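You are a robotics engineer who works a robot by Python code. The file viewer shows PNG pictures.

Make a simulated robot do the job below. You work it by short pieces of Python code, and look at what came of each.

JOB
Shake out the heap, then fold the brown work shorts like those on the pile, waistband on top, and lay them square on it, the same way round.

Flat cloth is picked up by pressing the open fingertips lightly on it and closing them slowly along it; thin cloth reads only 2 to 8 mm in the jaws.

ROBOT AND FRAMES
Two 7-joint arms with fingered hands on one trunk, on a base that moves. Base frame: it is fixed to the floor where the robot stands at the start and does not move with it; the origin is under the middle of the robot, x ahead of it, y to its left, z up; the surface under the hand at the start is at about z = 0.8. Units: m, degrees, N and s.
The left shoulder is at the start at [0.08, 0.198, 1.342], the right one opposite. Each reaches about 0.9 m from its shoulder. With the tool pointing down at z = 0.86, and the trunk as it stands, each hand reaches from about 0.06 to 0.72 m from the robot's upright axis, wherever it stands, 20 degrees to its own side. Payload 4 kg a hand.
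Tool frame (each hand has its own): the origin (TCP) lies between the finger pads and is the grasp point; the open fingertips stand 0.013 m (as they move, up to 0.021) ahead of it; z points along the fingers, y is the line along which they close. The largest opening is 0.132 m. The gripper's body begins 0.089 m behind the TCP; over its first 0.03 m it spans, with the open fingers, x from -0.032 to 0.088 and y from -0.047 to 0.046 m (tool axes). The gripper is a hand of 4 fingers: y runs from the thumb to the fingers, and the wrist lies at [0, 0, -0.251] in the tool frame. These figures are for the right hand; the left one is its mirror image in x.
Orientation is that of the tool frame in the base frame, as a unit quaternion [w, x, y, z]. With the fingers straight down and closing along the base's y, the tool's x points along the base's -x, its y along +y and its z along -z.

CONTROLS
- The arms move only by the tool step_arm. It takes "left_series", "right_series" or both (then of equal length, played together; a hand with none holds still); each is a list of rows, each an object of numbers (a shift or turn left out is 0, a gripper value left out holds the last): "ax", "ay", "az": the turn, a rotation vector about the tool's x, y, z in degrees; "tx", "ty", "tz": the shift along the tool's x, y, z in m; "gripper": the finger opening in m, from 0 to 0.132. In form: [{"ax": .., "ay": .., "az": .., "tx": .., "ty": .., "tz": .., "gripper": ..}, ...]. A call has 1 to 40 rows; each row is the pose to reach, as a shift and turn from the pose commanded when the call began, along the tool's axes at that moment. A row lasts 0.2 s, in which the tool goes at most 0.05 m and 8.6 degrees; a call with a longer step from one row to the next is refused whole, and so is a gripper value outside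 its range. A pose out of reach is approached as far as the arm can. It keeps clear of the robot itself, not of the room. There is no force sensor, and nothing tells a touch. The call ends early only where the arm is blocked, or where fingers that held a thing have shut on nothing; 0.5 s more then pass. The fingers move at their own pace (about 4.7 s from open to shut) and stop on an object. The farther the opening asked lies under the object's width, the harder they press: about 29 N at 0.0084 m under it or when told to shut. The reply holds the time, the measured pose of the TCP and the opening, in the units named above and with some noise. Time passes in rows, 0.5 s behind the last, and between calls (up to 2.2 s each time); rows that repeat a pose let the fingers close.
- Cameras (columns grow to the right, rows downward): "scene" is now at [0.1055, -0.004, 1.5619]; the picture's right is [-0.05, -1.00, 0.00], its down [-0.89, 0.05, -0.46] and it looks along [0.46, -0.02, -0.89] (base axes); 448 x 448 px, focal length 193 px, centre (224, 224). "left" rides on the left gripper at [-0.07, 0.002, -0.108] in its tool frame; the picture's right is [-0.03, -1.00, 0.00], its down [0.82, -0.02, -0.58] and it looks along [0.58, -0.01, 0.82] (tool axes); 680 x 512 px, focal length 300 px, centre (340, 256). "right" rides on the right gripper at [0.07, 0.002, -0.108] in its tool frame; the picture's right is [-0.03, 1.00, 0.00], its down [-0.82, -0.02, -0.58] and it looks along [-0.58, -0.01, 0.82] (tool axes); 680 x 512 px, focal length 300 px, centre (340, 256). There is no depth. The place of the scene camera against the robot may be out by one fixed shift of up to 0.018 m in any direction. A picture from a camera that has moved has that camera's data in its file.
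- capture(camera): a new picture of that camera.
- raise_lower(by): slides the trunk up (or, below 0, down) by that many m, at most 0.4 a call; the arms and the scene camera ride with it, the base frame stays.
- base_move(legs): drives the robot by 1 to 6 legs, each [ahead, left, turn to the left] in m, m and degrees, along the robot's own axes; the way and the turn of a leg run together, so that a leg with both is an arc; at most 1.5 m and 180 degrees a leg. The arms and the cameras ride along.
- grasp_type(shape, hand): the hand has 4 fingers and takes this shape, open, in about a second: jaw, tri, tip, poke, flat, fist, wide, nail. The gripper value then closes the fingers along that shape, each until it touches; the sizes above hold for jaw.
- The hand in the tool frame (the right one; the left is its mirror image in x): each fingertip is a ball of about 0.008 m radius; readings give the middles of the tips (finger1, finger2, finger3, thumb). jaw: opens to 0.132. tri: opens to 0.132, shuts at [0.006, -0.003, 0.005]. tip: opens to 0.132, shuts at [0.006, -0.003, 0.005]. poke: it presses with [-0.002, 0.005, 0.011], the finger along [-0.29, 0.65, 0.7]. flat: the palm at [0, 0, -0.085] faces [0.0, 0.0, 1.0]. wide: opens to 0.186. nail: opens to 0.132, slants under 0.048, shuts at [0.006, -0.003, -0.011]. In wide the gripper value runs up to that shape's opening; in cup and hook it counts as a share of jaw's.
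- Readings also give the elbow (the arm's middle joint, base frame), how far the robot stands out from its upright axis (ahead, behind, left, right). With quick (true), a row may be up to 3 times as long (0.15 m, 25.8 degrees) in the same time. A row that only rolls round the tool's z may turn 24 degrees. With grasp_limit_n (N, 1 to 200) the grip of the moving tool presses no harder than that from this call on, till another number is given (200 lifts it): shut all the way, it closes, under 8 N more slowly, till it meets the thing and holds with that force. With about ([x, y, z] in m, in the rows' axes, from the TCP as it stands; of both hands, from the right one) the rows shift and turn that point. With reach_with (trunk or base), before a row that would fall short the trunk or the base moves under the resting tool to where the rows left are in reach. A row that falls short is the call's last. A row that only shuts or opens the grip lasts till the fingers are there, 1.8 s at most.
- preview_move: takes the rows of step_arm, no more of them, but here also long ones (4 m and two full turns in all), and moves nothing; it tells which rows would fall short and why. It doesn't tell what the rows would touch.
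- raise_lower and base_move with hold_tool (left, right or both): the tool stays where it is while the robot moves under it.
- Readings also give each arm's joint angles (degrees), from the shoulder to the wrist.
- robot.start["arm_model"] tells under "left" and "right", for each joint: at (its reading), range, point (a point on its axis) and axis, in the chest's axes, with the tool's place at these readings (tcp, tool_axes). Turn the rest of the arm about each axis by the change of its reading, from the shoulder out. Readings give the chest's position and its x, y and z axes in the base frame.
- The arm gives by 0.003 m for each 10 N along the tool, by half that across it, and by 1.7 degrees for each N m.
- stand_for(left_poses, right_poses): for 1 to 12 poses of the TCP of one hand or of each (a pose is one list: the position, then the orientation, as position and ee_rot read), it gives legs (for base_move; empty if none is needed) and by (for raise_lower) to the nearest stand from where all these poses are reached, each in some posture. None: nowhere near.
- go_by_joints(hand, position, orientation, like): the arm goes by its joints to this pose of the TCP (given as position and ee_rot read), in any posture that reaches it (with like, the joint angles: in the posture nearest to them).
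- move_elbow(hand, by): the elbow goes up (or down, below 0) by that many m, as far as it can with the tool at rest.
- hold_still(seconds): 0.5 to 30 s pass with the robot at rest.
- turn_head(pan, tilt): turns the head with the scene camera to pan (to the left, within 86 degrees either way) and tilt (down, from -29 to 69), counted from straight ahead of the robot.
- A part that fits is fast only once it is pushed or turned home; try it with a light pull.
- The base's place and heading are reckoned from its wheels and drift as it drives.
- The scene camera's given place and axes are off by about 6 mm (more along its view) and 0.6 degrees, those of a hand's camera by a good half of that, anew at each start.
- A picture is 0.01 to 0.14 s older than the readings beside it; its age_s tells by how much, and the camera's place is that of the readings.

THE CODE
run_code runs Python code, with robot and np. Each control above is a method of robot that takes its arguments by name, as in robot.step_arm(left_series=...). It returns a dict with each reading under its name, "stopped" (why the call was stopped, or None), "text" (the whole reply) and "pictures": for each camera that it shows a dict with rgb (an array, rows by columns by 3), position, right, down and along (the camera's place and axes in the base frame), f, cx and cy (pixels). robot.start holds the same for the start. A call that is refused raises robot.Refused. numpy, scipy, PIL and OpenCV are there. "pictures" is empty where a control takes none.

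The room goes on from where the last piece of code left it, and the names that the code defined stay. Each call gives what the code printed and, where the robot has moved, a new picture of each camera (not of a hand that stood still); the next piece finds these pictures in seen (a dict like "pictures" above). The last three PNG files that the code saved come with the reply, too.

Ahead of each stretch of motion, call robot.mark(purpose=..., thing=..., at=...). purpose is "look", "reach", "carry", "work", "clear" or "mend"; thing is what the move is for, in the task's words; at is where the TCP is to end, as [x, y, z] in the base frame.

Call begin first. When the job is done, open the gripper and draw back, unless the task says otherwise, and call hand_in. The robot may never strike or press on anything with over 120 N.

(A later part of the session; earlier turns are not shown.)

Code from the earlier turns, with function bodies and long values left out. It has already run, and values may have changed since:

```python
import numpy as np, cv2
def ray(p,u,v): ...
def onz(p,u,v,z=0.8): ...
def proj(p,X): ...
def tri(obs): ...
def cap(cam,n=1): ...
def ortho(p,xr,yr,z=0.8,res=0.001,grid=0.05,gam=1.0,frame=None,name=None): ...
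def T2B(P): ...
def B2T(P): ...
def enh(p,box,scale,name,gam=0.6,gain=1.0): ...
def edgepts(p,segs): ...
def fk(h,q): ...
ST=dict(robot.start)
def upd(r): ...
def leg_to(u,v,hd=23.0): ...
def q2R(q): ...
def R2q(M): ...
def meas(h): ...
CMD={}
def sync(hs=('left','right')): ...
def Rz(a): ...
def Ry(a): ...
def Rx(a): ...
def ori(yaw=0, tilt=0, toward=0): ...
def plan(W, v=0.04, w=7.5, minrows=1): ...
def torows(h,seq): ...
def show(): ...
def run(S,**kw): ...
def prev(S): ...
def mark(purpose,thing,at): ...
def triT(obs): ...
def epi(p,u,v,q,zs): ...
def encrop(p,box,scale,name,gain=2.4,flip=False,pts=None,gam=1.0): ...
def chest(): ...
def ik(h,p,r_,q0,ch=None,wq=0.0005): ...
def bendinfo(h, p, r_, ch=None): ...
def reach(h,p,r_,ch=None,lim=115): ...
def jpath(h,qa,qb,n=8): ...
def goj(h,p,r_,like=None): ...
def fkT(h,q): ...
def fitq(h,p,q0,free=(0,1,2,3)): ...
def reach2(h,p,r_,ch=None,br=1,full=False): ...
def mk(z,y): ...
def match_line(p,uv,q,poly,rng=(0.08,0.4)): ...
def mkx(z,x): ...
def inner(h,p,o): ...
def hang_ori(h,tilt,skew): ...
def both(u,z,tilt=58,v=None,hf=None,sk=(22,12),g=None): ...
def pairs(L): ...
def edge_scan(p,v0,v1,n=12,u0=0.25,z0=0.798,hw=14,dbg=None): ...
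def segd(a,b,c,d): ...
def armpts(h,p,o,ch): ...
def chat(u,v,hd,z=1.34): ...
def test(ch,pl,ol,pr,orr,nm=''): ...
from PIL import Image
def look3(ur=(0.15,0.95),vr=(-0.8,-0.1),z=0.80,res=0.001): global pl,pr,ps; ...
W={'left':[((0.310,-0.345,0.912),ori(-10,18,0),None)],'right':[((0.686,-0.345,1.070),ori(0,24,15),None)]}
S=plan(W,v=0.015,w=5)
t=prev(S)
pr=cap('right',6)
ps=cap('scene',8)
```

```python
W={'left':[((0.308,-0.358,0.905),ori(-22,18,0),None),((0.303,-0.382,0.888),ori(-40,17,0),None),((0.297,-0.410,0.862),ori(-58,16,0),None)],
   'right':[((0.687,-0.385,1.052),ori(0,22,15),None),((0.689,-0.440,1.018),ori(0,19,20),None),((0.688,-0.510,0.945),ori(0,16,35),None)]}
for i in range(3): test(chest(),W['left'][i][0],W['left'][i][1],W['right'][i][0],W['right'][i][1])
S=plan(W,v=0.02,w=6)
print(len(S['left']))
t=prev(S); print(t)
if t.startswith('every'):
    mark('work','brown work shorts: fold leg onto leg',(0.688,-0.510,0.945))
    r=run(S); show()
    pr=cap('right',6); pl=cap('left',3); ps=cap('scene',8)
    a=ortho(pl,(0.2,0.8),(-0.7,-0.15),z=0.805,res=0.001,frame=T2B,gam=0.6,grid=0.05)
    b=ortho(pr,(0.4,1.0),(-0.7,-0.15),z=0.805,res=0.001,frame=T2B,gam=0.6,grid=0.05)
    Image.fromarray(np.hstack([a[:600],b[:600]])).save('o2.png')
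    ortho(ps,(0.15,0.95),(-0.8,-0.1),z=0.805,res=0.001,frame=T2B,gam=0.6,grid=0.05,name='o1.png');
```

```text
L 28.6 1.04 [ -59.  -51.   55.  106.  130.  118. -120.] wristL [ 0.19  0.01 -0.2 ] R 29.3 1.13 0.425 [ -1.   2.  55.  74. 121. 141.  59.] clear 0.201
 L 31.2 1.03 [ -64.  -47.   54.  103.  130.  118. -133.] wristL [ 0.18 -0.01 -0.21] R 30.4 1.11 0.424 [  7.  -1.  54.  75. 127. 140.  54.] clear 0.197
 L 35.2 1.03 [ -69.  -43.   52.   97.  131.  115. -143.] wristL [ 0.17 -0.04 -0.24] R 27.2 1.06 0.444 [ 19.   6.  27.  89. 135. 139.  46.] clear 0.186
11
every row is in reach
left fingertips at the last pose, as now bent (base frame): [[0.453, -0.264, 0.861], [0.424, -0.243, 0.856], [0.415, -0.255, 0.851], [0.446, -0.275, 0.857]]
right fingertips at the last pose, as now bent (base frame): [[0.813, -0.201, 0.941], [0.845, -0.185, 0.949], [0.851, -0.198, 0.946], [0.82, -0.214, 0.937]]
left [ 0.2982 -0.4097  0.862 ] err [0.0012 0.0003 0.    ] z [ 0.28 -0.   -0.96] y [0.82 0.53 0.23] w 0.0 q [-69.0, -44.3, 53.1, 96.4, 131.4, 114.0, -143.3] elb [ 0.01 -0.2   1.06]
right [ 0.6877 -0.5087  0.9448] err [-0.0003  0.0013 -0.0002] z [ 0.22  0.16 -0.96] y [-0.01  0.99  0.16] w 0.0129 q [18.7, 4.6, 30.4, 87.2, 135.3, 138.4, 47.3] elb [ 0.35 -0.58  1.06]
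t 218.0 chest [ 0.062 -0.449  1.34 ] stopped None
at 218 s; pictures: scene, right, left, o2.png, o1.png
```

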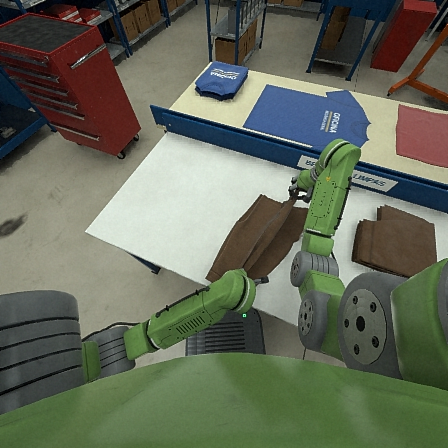

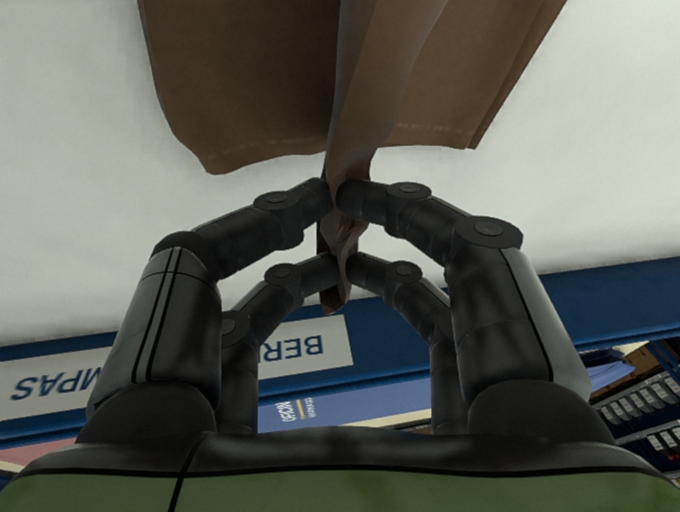

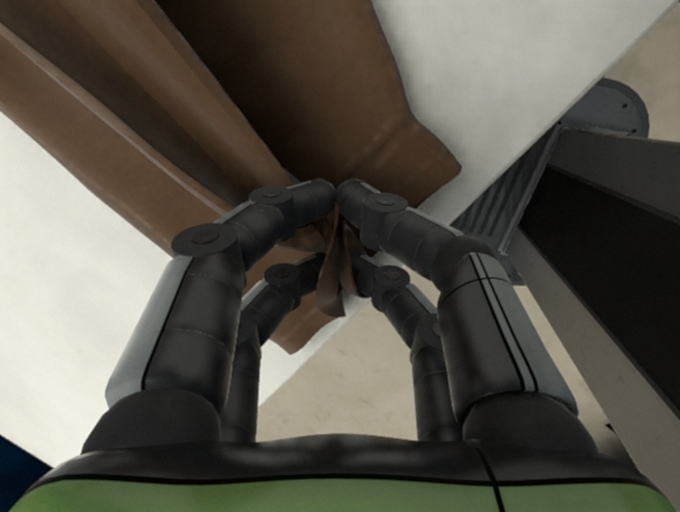

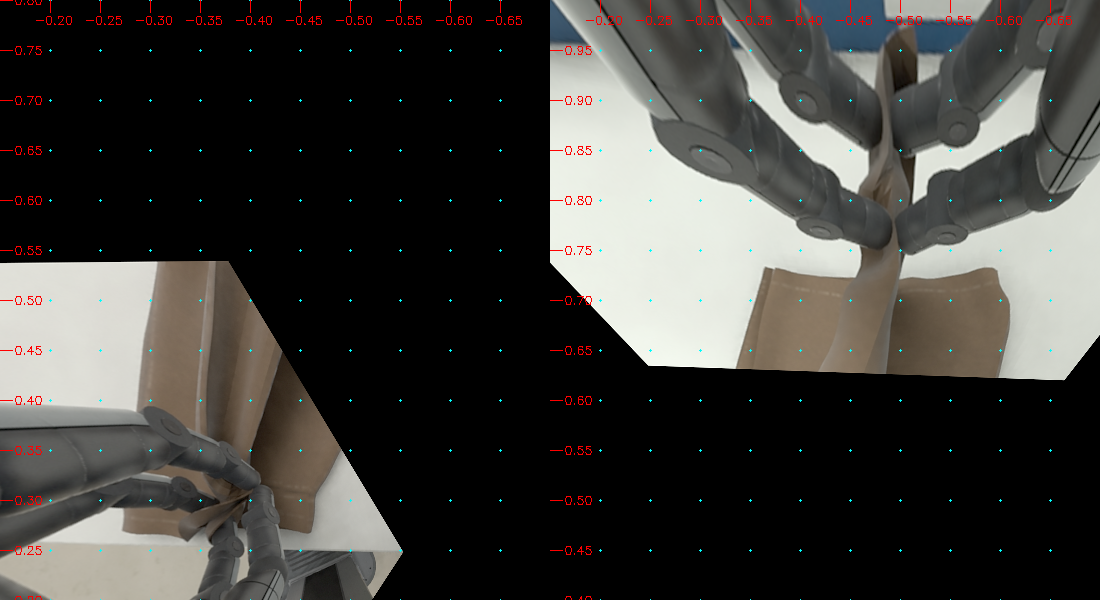

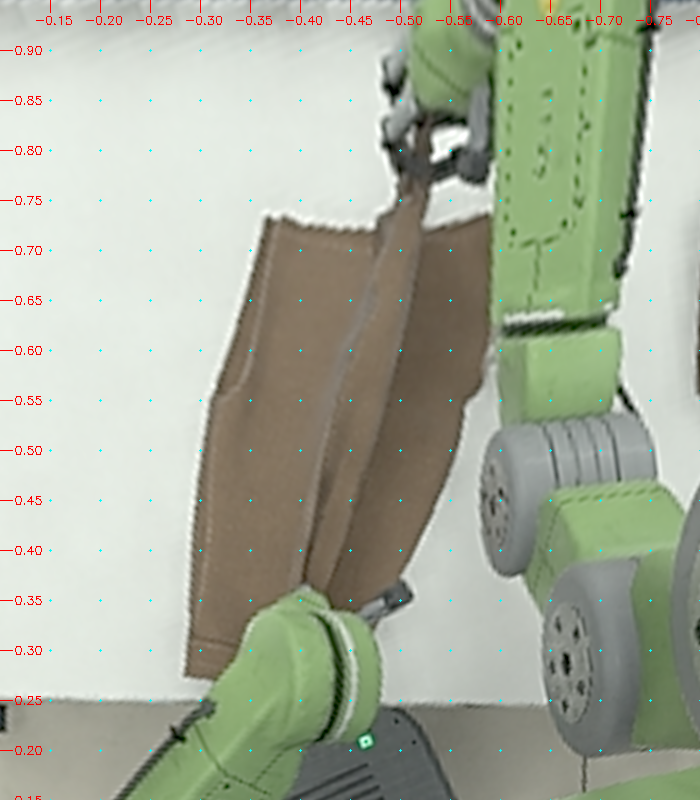

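```python
W={'left':[((0.294,-0.430,0.846),ori(-70,15,0),None),((0.292,-0.443,0.836),ori(-77,15,0),None)],
   'right':[((0.687,-0.556,0.885),ori(0,17,55),None),((0.686,-0.583,0.842),ori(0,19,70),None)]}
for i in range(2): test(chest(),W['left'][i][0],W['left'][i][1],W['right'][i][0],W['right'][i][1])
S=plan(W,v=0.02,w=6)
print(len(S['left']))
t=prev(S); print(t)
if t.startswith('every'):
    mark('work','brown work shorts: fold leg onto leg',(0.686,-0.583,0.842))
    r=run(S); show()
    pr=cap('right',6); pl=cap('left',3); ps=cap('scene',8)
    a=ortho(pl,(0.2,0.8),(-0.7,-0.15),z=0.805,res=0.001,frame=T2B,gam=0.6,grid=0.05)
    b=ortho(pr,(0.4,1.0),(-0.7,-0.15),z=0.805,res=0.001,frame=T2B,gam=0.6,grid=0.05)
    Image.fromarray(np.hstack([a[:600],b[:600]])).save('o2.png')
    ortho(ps,(0.15,0.95),(-0.8,-0.1),z=0.805,res=0.001,frame=T2B,gam=0.6,grid=0.05,name='o1.png');
```

```text
L 37.7 1.02 [ -72.  -38.   47.   95.  131.  115. -153.] wristL [ 0.16 -0.05 -0.25] R 18.2 1.03 0.479 [ 28.  23. -10. 102. 146. 133.  43.] clear 0.191
 L 37.5 1.02 [ -74.  -34.   43.   95.  130.  115. -158.] wristL [ 0.15 -0.06 -0.26] R 9.4 1.03 0.516 [ 33.  20.  -3.  88. 154. 126.  42.] clear 0.189
7
every row is in reach
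left fingertips at the last pose, as now bent (base frame): [[0.459, -0.302, 0.834], [0.437, -0.273, 0.832], [0.426, -0.282, 0.827], [0.449, -0.311, 0.83]]
right fingertips at the last pose, as now bent (base frame): [[0.84, -0.269, 0.841], [0.872, -0.253, 0.845], [0.877, -0.266, 0.84], [0.845, -0.282, 0.834]]
left [ 0.2926 -0.4434  0.8362] err [ 0.0006 -0.0004  0.0002] z [ 0.26 -0.   -0.97] y [0.94 0.23 0.25] w 0.0 q [-74.3, -39.7, 52.3, 88.8, 132.7, 111.0, -155.0] elb [ 0.03 -0.21  1.05]
right [ 0.6855 -0.5817  0.8416] err [-0.0005  0.0013 -0.0004] z [ 0.11  0.31 -0.94] y [-0.02  0.95  0.31] w 0.0127 q [33.4, 10.2, 17.6, 76.0, 156.2, 123.2, 42.8] elb [ 0.35 -0.61  1.04]
t 220.2 chest [ 0.062 -0.45   1.34 ] stopped None
at 221 s; pictures: scene, right, left, o2.png, o1.png
```

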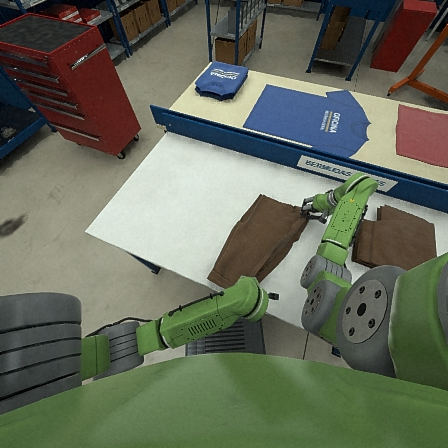

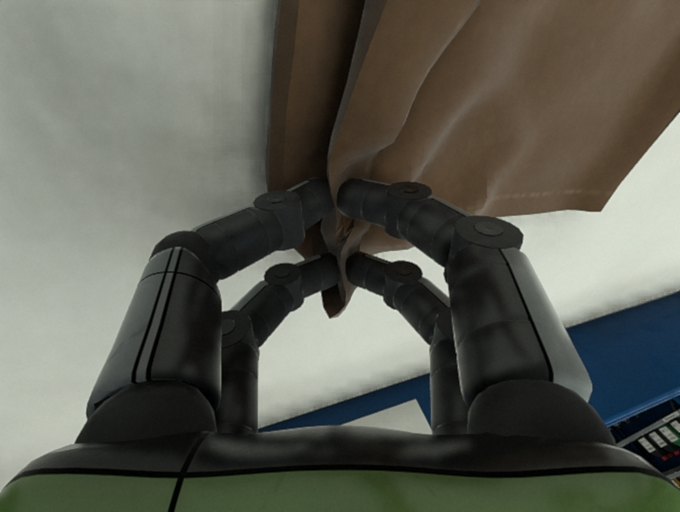

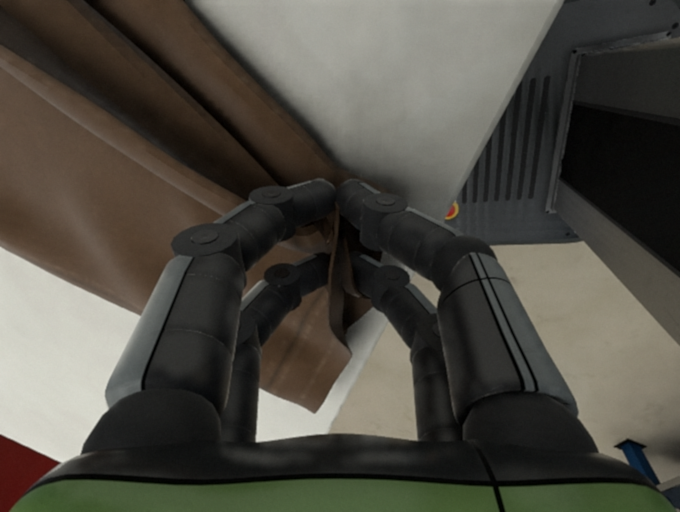

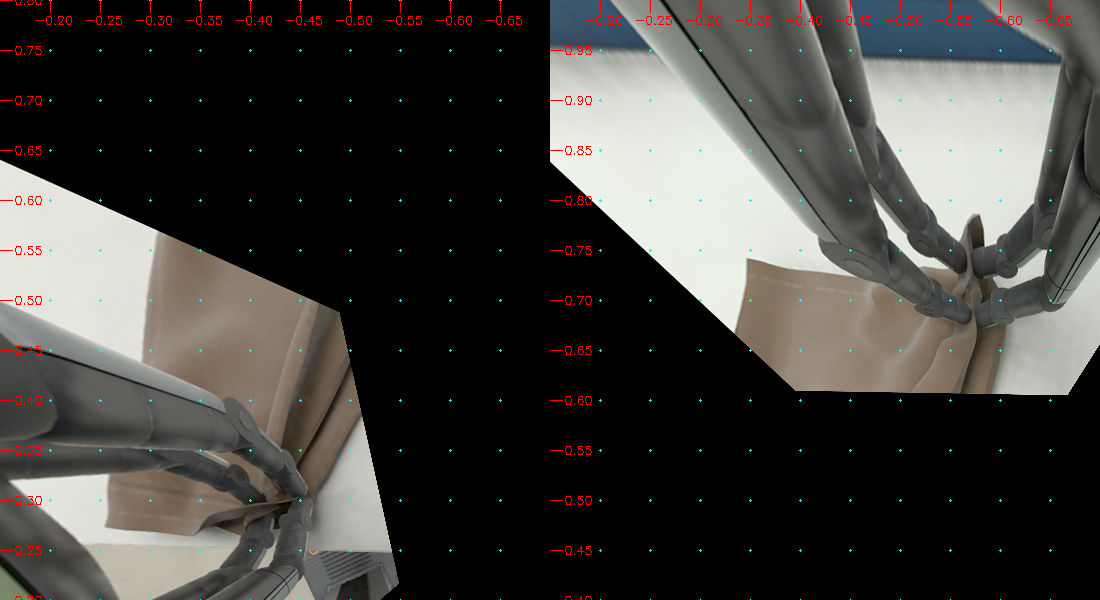

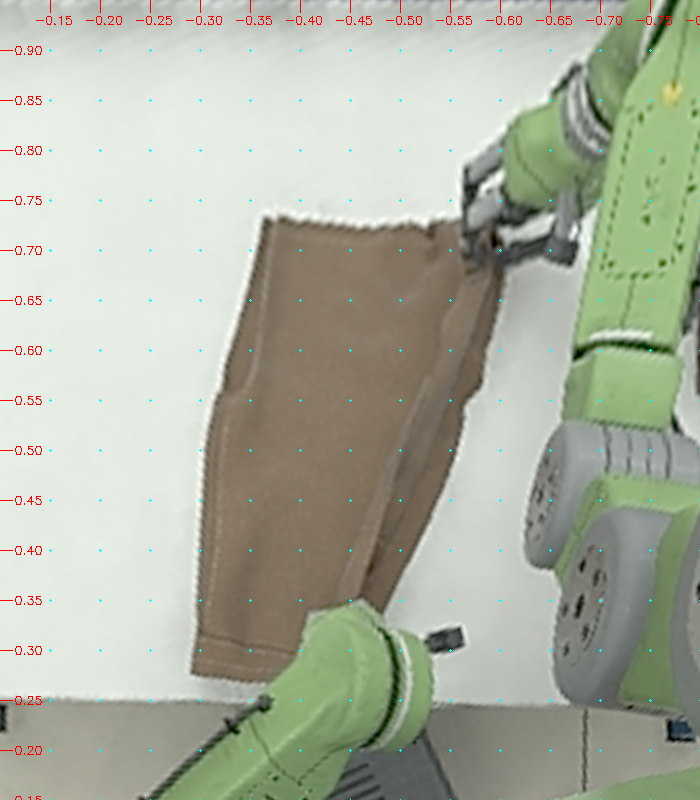

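```python
pl=cap('left',6)
encrop(pl,(0,0,420,420),2.2,'a.png',gain=2.8)
encrop(pr,(220,0,680,330),2.2,'b.png',gain=2.8)
encrop(ps,(200,185,320,300),8,'c.png',gain=2.2)
```

```text
at 221 s; pictures: a.png, b.png, c.png
```

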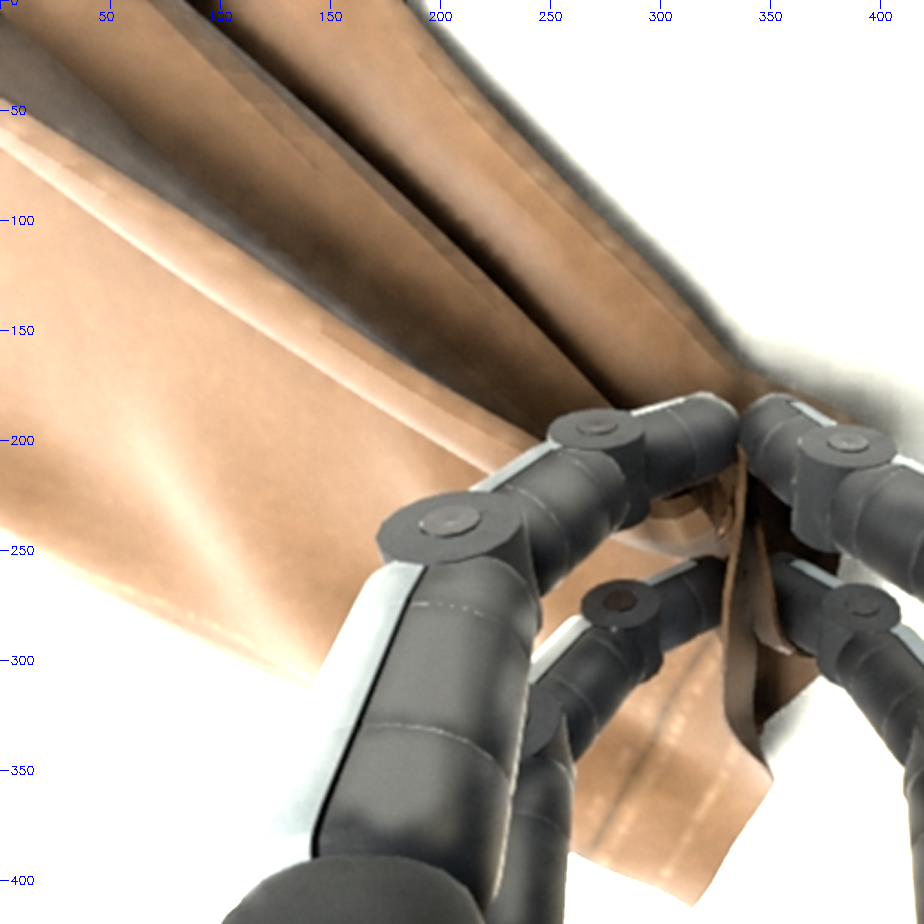

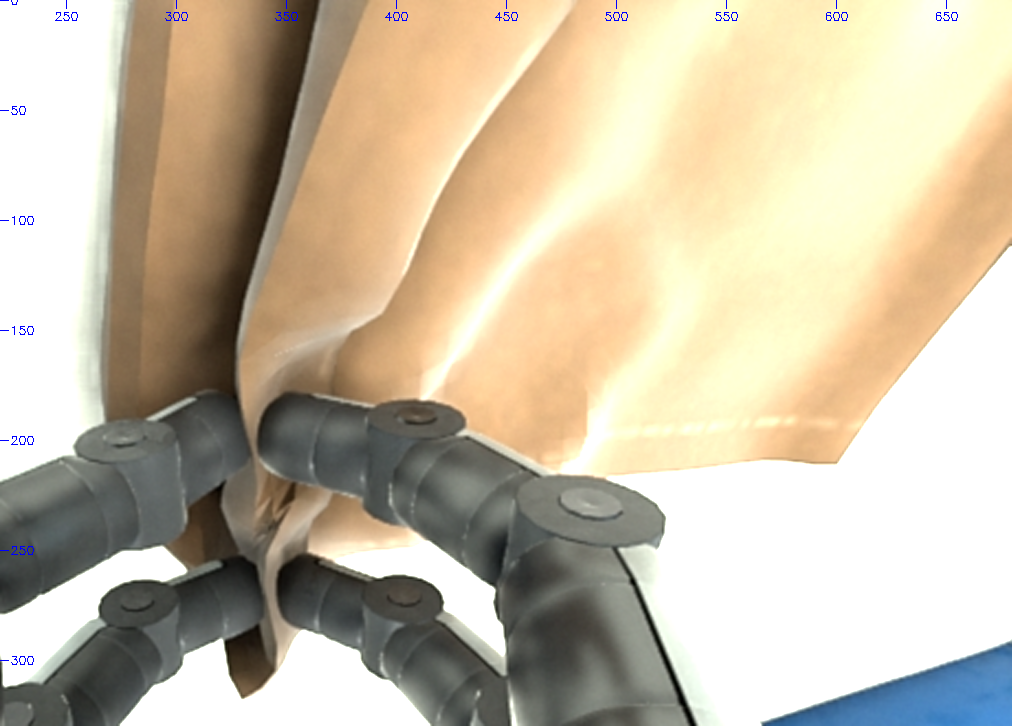

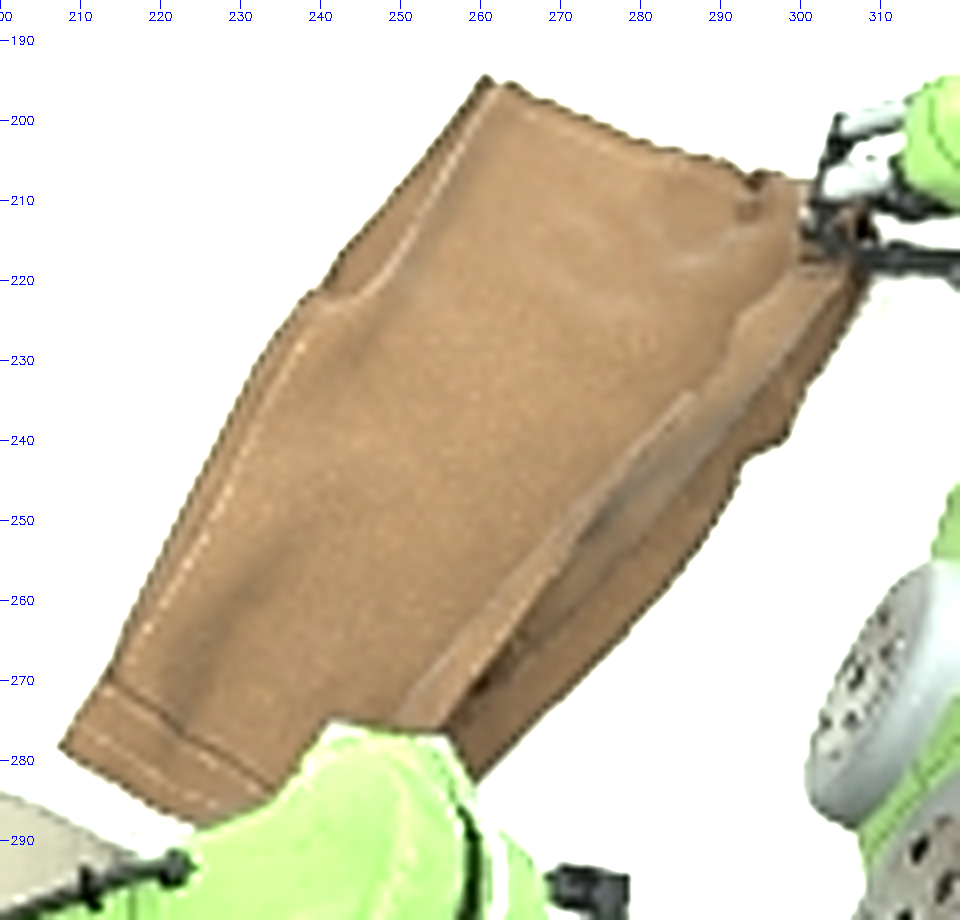

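```python
o=ori(0,19,70)
S={'right':[(np.array([0.686,-0.590,0.840]),o,0.015),(np.array([0.686,-0.596,0.840]),o,0.025),(np.array([0.686,-0.601,0.841]),o,0.035),(np.array([0.686,-0.606,0.843]),o,0.045),(np.array([0.686,-0.611,0.845]),o,0.055),(np.array([0.686,-0.615,0.847]),o,0.065),(np.array([0.686,-0.618,0.849]),o,0.07),(np.array([0.686,-0.620,0.851]),o,0.07),(np.array([0.686,-0.622,0.853]),o,0.07),(np.array([0.686,-0.624,0.855]),o,0.07),(np.array([0.686,-0.626,0.858]),o,0.07),(np.array([0.686,-0.628,0.862]),o,0.07)]}
S['right']=[(p,o_,0.07) for p,o_,g in S['right']]
t=prev(S); print(t)
if t.startswith('every'):
    mark('clear','brown work shorts: let go of the leg',(0.686,-0.628,0.862))
    r=run(S); show()
    pr=cap('right',6); ps=cap('scene',8)
    encrop(pr,(220,0,680,330),2.2,'b.png',gain=2.8)
    encrop(ps,(200,185,320,300),8,'c.png',gain=2.2)
```

```text
every row is in reach
right fingertips at the last pose, as now bent (base frame): [[0.857, -0.31, 0.861], [0.889, -0.294, 0.865], [0.895, -0.307, 0.86], [0.863, -0.323, 0.854]]
left [ 0.2922 -0.4426  0.8358] err [ 0.0002  0.0004 -0.0002] z [ 0.26 -0.   -0.97] y [0.94 0.23 0.25] w 0.0 q [-74.3, -39.8, 52.3, 88.9, 132.7, 111.0, -154.9] elb [ 0.03 -0.21  1.05]
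right [ 0.686  -0.6262  0.8626] err [-0.      0.0018  0.0006] z [ 0.11  0.31 -0.94] y [-0.02  0.95  0.31] w 0.0707 q [38.9, 11.0, 20.3, 75.0, 152.6, 129.8, 34.4] elb [ 0.36 -0.63  1.05]
t 223.9 chest [ 0.062 -0.45   1.34 ] stopped None
at 224 s; pictures: scene, right, b.png, c.png
```

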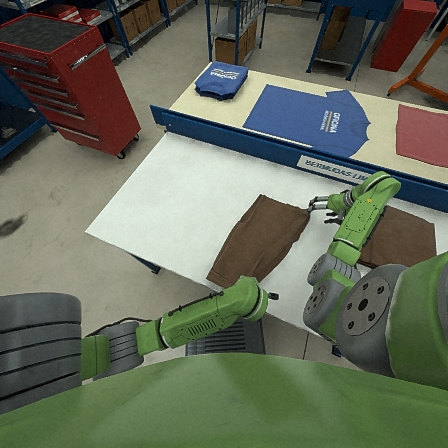

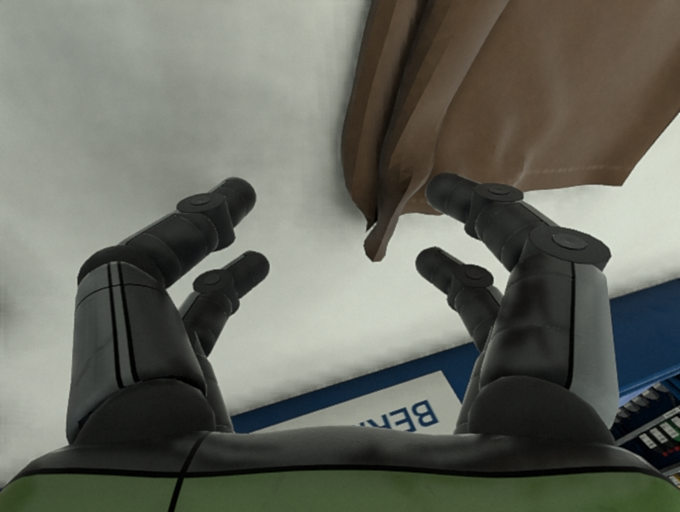

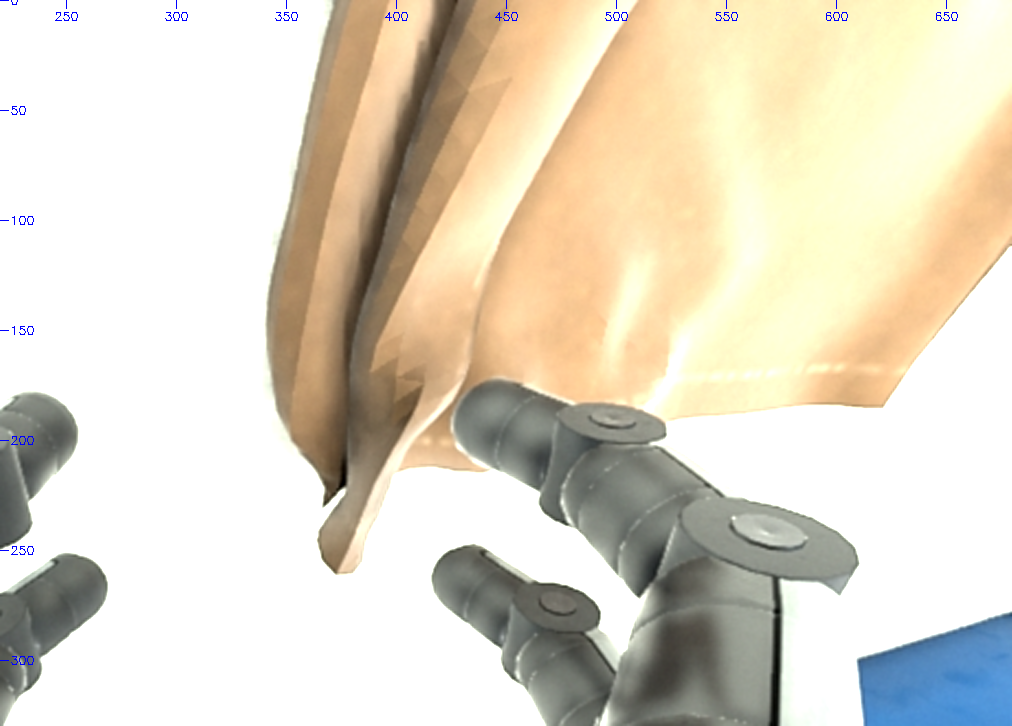

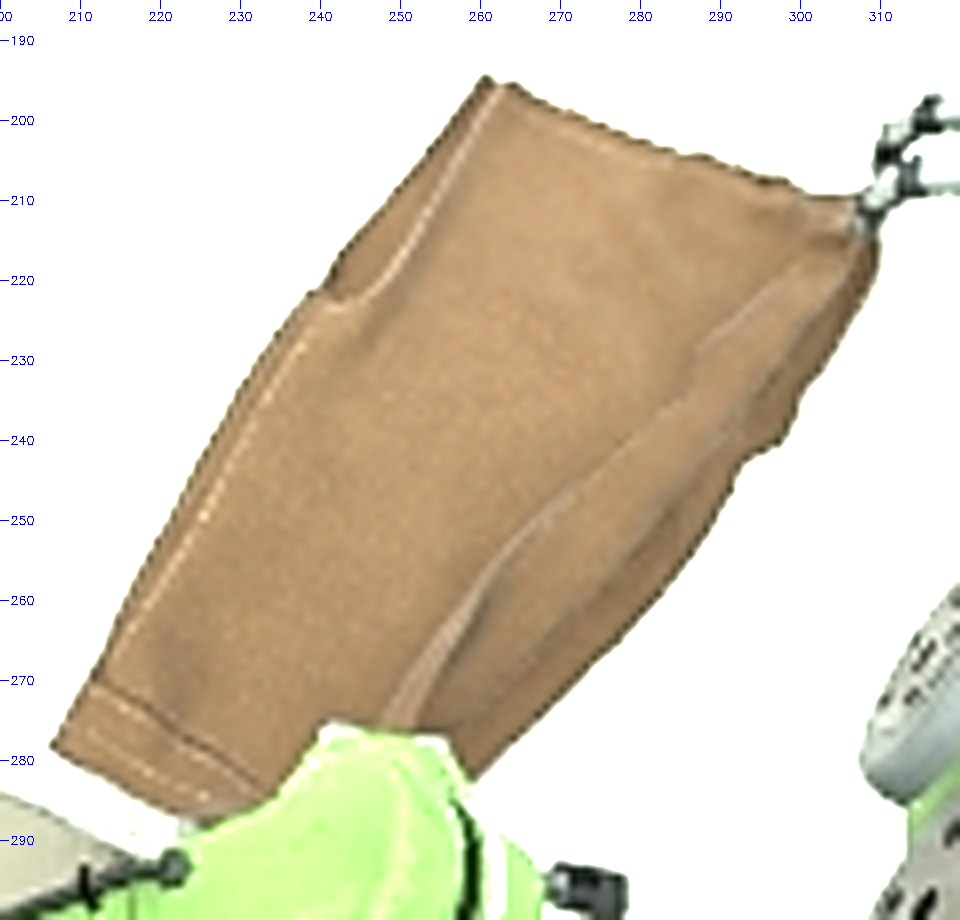

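```python
o=ori(-77,15,0)
rows=[(np.array([0.292-0.0015*i,-0.443,0.836+0.001*i]),o,0.07) for i in range(1,11)]
save=CMD['left']; CMD['left']=(rows[-1][0],o)
S2=plan({'left':[((0.272,-0.440,0.89),ori(-75,15,0),0.07),((0.30,-0.30,0.95),ori(-45,15,0),0.07),((0.34,-0.17,0.97),ori(-20,18,0),0.07)]},v=[0.02,0.035,0.04],w=7.5)
CMD['left']=save
S={'left':rows+S2['left']}
print(len(S['left']))
t=prev(S); print(t)
if t.startswith('every'):
    mark('clear','brown work shorts: let go of the waist corner',(0.34,-0.17,0.97))
    r=run(S); show()
    pl=cap('left',3); ps=cap('scene',8)
    encrop(ps,(200,185,320,305),8,'c.png',gain=2.2)
    ortho(ps,(0.2,0.8),(-0.7,-0.2),z=0.81,res=0.0007,frame=T2B,gam=0.6,grid=0.05,name='o1.png');
```

```text
21
every row is in reach
left fingertips at the last pose, as now bent (base frame): [[0.396, -0.013, 0.97], [0.361, -0.015, 0.96], [0.363, -0.03, 0.957], [0.398, -0.026, 0.968]]
left [ 0.3388 -0.1687  0.9701] err [-0.0012  0.0013  0.0001] z [ 0.31 -0.   -0.95] y [0.33 0.94 0.11] w 0.0701 q [-7.0, -52.6, 65.8, 107.6, 138.9, 129.8, -172.7] elb [-0.01 -0.26  1.08]
right [ 0.6858 -0.6259  0.8626] err [-0.0002  0.0021  0.0006] z [ 0.11  0.31 -0.94] y [-0.02  0.95  0.31] w 0.0707 q [38.9, 10.4, 21.4, 73.9, 153.2, 128.9, 34.7] elb [ 0.36 -0.63  1.05]
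t 229.3 chest [ 0.062 -0.449  1.342] stopped None
at 229 s; pictures: scene, left, c.png, o1.png
```

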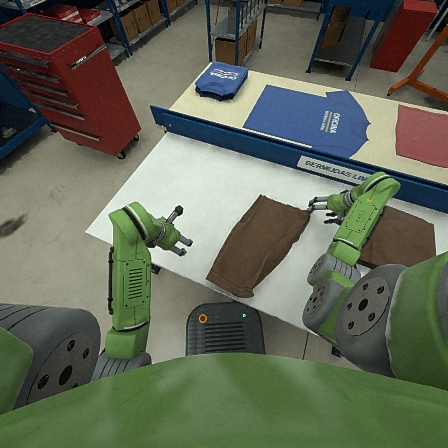

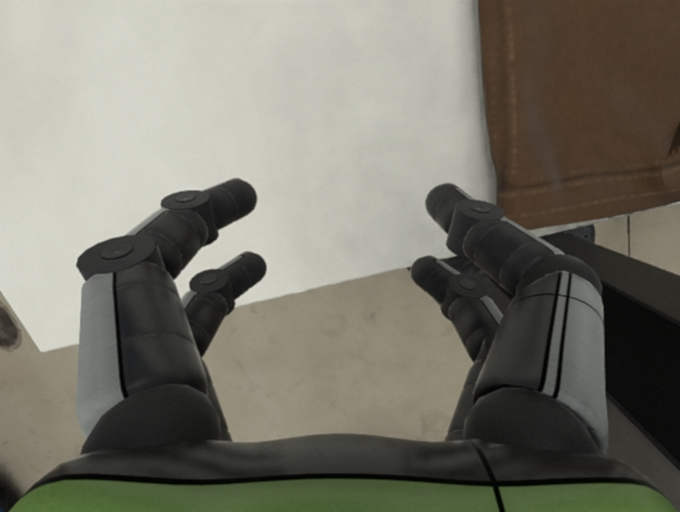

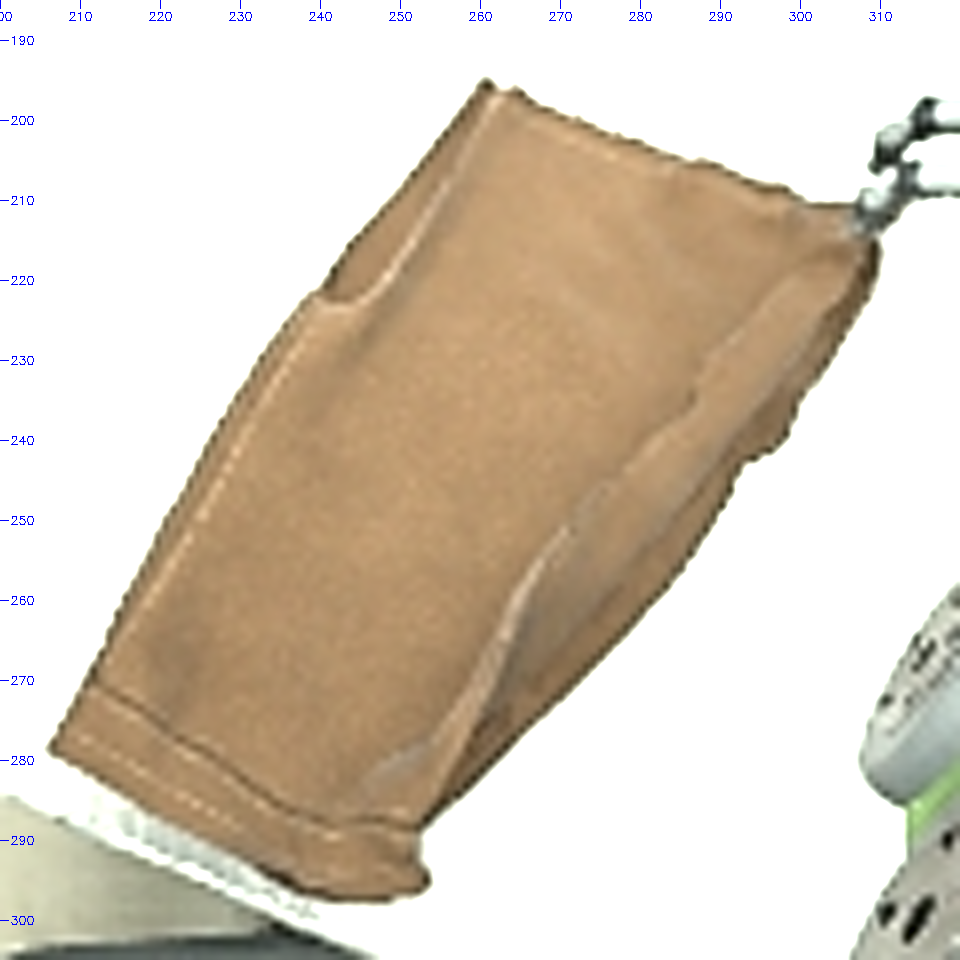

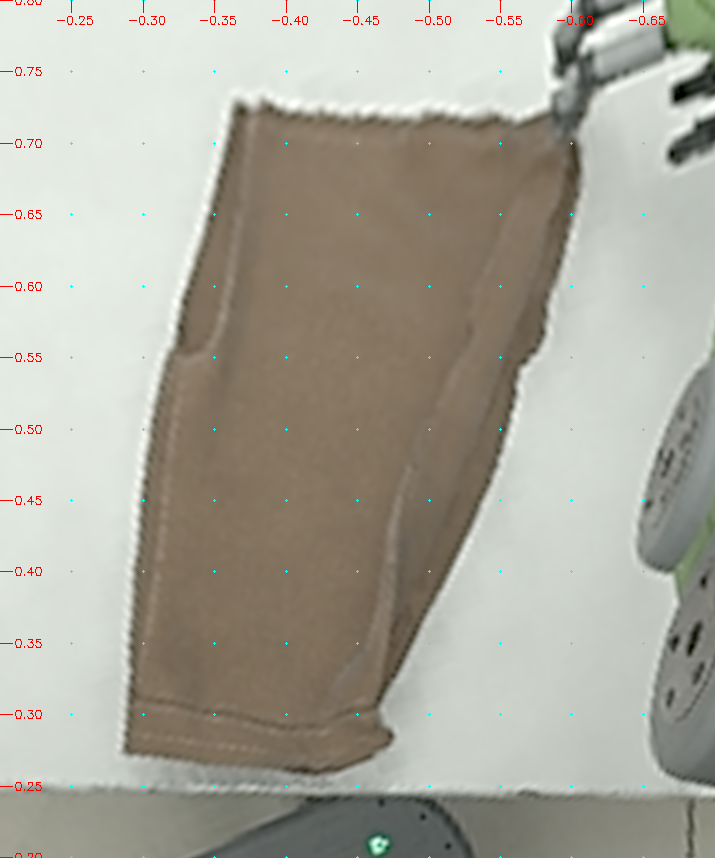

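```python
pr=cap('right',8)
print(np.round(B2T(pr['position']),3))
ims=[]
ims.append(ortho(ps,(0.55,0.76),(-0.64,-0.46),z=0.815,res=0.0004,frame=T2B,gam=0.6,grid=0.02)[:520,:448])
ims.append(ortho(pr,(0.55,0.76),(-0.64,-0.46),z=0.815,res=0.0004,frame=T2B,gam=0.5,grid=0.02)[:520,:448])
Image.fromarray(np.hstack(ims)).save('o2.png')
```

```text
[ 0.604 -0.657  0.957]
at 229 s; pictures: o2.png
```

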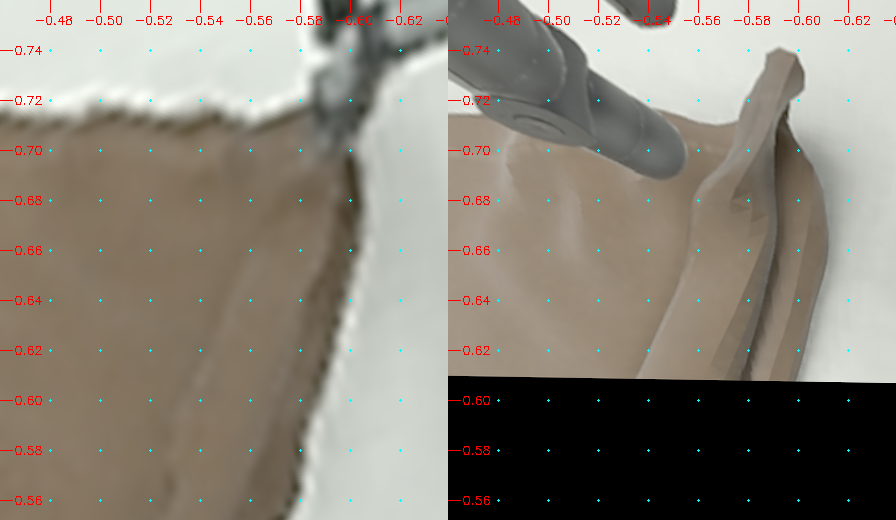

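```python
for p,o,nm in [((0.56,-0.525,0.828),ori(71,0,0),'stroke0'),((0.55,-0.56,0.828),ori(71,0,0),'stroke1'),((0.56,-0.525,0.828),ori(71,8,-109),'s tilt'),
               ((0.285,-0.39,0.815),ori(87,0,0),'band'),((0.285,-0.39,0.815),ori(-93,0,0),'band-'),((0.285,-0.39,0.815),ori(87,10,0),'band10'),
               ((0.42,-0.39,0.97),ori(87,10,0),'mid0'),((0.56,-0.39,1.06),ori(87,20,0),'mid'),((0.68,-0.39,0.97),ori(87,12,0),'mid2'),((0.79,-0.40,0.845),ori(87,10,0),'end'),((0.79,-0.40,0.845),ori(87,15,0),'end15')]:
    f,A,q=armpts('right',np.array(p),o,chest()); print(nm,f,q)
print([k for k in ST.keys()])
```

```text
stroke0 {'m': np.float64(32.2), 'q': [13.0, -17.0, 38.0, 83.0, 132.0, 132.0], 'elbz': np.float64(1.04), 'd': np.float64(0.438)} [ 13. -18.  41.  81. 132. 131. -17.]
stroke1 {'m': np.float64(32.2), 'q': [19.0, -20.0, 40.0, 85.0, 132.0, 132.0], 'elbz': np.float64(1.04), 'd': np.float64(0.426)} [ 19. -22.  43.  83. 133. 131. -22.]
s tilt {'m': np.float64(35.9), 'q': [9.0, -23.0, 59.0, 61.0, 128.0, 128.0], 'elbz': np.float64(1.07), 'd': np.float64(0.455)} [  9. -24.  61.  60. 128. 127. -11.]
band {'m': np.float64(31.1), 'q': [-47.0, -33.0, 23.0, 114.0, 133.0, 130.0], 'elbz': np.float64(1.03), 'd': np.float64(0.35)} [-47. -32.  20. 116. 132. 131.  27.]
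band- {'m': np.float64(31.1), 'q': [-47.0, -33.0, 23.0, 114.0, 133.0, 130.0], 'elbz': np.float64(1.03), 'd': np.float64(0.35)} [ -47.  -45.   42.  102.  137.  123. -148.]
band10 {'m': np.float64(31.1), 'q': [-58.0, -34.0, 21.0, 116.0, 125.0, 126.0], 'elbz': np.float64(1.03), 'd': np.float64(0.347)} [-58. -32.  17. 118. 125. 127.  39.]
mid0 {'m': np.float64(15.1), 'q': [-27.0, -50.0, 76.0, 94.0, 111.0, 149.0], 'elbz': np.float64(1.1), 'd': np.float64(0.288)} [-27. -52.  78.  92. 112. 147.  -8.]
mid {'m': np.float64(11.7), 'q': [-14.0, -30.0, 83.0, 77.0, 104.0, 151.0], 'elbz': np.float64(1.12), 'd': np.float64(0.332)} [-14. -33.  89.  72. 108. 146. -23.]
mid2 {'m': np.float64(34.3), 'q': [-2.0, 1.0, 61.0, 53.0, 128.0, 130.0], 'elbz': np.float64(1.12), 'd': np.float64(0.476)} [ -2.  -1.  63.  50. 129. 128. -18.]
end {'m': np.float64(17.4), 'q': [5.0, 46.0, -4.0, 49.0, 147.0, 98.0], 'elbz': np.float64(1.12), 'd': np.float64(0.617)} [  5.  45.  -4.  49. 147.  98.  -7.]
end15 {'m': np.float64(18.7), 'q': [4.0, 41.0, -6.0, 59.0, 145.0, 97.0], 'elbz': np.float64(1.1), 'd': np.float64(0.601)} [  4.  41.  -6.  59. 145.  97.  -5.]
['stopped', 'text', 'clock', 'left_position', 'left_ee_rot', 'left_width', 'left_shape', 'left_fingertips', 'left_joint angles', 'left_elbow', 'right_position', 'right_ee_rot', 'right_width', 'right_shape', 'right_fingertips', 'right_joint angles', 'right_elbow', 'trunk travel left (down, up)', 'robot x, y, heading', 'stands out', 'chest position', 'chest axes', 'head pan, tilt', 'pictures', 'arm_model', "left joints allow a turn about the tool's z of", "right joints allow a turn about the tool's z of"]
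at 229 s; pictures: none, as the robot has not moved
```

```python
W={'right':[((0.66,-0.605,0.885),ori(15,14,70),0.132),((0.595,-0.535,0.885),ori(50,5,70),0.132),((0.566,-0.505,0.858),ori(71,0,0),0.132)]}
S=plan(W,v=0.025,w=7)
print(len(S['right']))
t=prev(S); print(t)
if t.startswith('every'):
    mark('reach','brown work shorts: pleat along the side seam',(0.566,-0.505,0.858))
    r=run(S); show()
    pr=cap('right',8)
    print(np.round(B2T(np.array(ST['right_fingertips'])),4))
    print(np.round(B2T(pr['position']),3))
    encrop(pr,(0,0,680,400),1.5,'a.png',gain=2.8)
    ortho(pr,(0.35,0.76),(-0.64,-0.30),z=0.812,res=0.0005,frame=T2B,gam=0.5,grid=0.02,name='o2.png');
```

```text
11
every row is in reach
right fingertips at the last pose, as now bent (base frame): [[0.676, -0.263, 0.853], [0.673, -0.227, 0.852], [0.76, -0.221, 0.853], [0.761, -0.257, 0.853]]
left [ 0.3388 -0.1682  0.9694] err [-0.0012  0.0018 -0.0006] z [ 0.31 -0.   -0.95] y [0.33 0.94 0.11] w 0.0701 q [-7.0, -52.5, 65.7, 107.4, 139.0, 129.8, -172.7] elb [-0.01 -0.25  1.08]
right [ 0.5654 -0.5037  0.8578] err [-0.0006  0.0013 -0.0002] z [ 0. -0. -1.] y [-0.94  0.33 -0.  ] w 0.1318 q [10.3, -15.6, 41.1, 83.6, 125.6, 140.2, -20.4] elb [ 0.27 -0.58  1.04]
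t 232.5 chest [ 0.061 -0.449  1.342] stopped None
[[ 0.0449  0.0609  0.005 ]
 [ 0.0132  0.075   0.0056]
 [-0.0457 -0.0609  0.0044]
 [-0.0124 -0.0759  0.0055]]
[ 0.541 -0.569  0.966]
at 233 s; pictures: scene, right, a.png, o2.png
```

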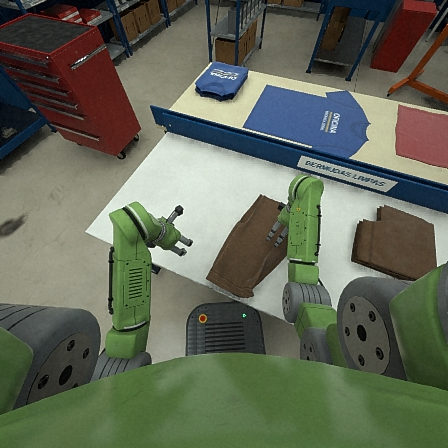

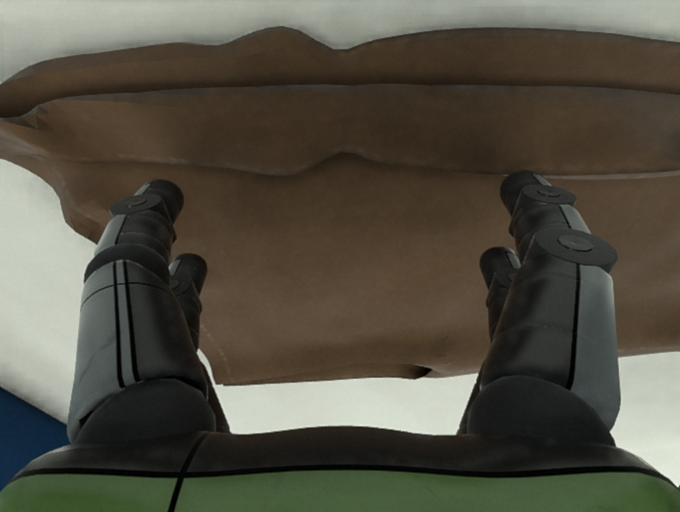

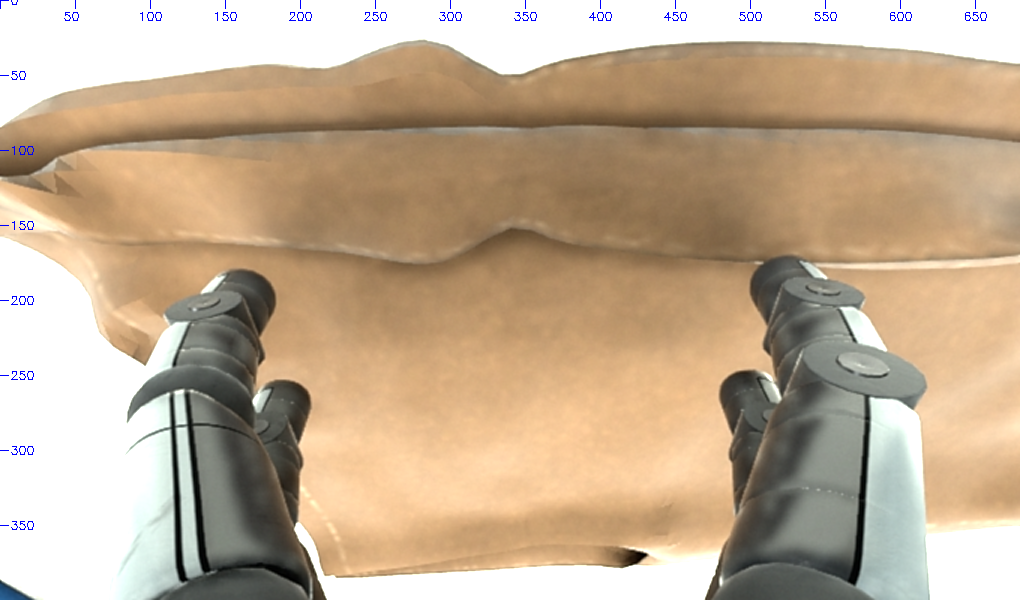

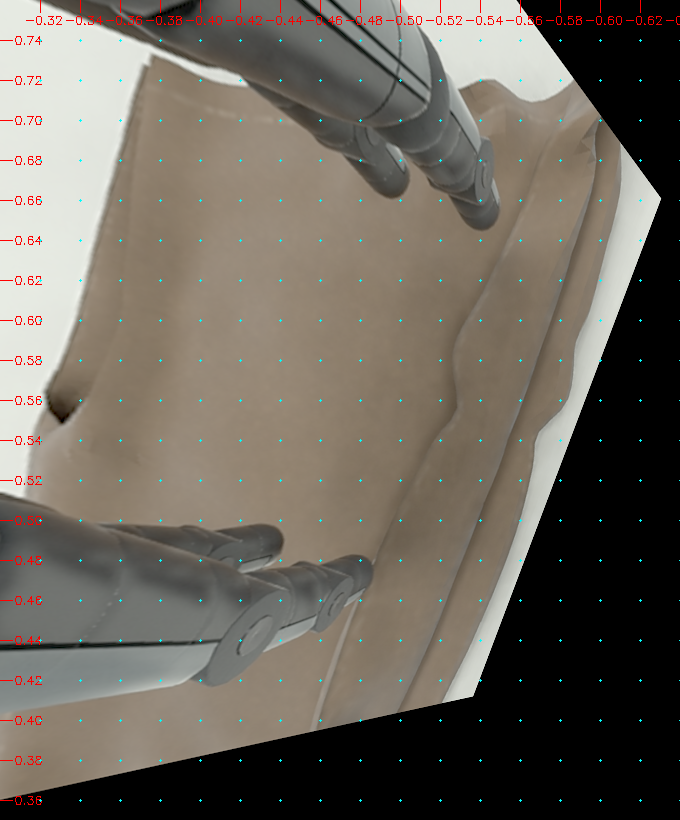

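```python
o=ori(71,0,0); xd=o[:,0]; p0=np.array([0.5654,-0.505,0])
def sp(s,z): return p0+xd*s+np.array([0,0,z])
S=plan({'right':[(sp(0.007,0.832),o,0.132),(sp(0.011,0.8245),o,0.132),(sp(0.04,0.8245),o,0.132)]},v=[0.015,0.006,0.01])
print(len(S['right']))
mark('work','brown work shorts: smooth the flipped side margin',sp(0.09,0.826))
r=run(S); show()
pr=cap('right',6)
ortho(pr,(0.35,0.76),(-0.68,-0.30),z=0.812,res=0.0005,frame=T2B,gam=0.5,grid=0.02,name='o2.png');
ps=cap('scene',6)
ortho(ps,(0.2,0.8),(-0.7,-0.2),z=0.81,res=0.0007,frame=T2B,gam=0.6,grid=0.05,name='o1.png');
```

```text
7
left [ 0.3385 -0.1682  0.9696] err [-0.0015  0.0018 -0.0004] z [ 0.31 -0.   -0.95] y [0.33 0.94 0.11] w 0.0701 q [-7.0, -52.5, 65.7, 107.4, 139.0, 129.8, -172.7] elb [-0.01 -0.25  1.08]
right [ 0.5513 -0.5414  0.8252] err [-0.0011  0.0014  0.0007] z [ 0. -0. -1.] y [-0.95  0.33 -0.  ] w 0.1318 q [15.9, -18.2, 36.3, 86.7, 131.3, 132.2, -20.4] elb [ 0.25 -0.59  1.03]
t 234.4 chest [ 0.061 -0.449  1.342] stopped None
at 235 s; pictures: scene, right, o2.png, o1.png
```

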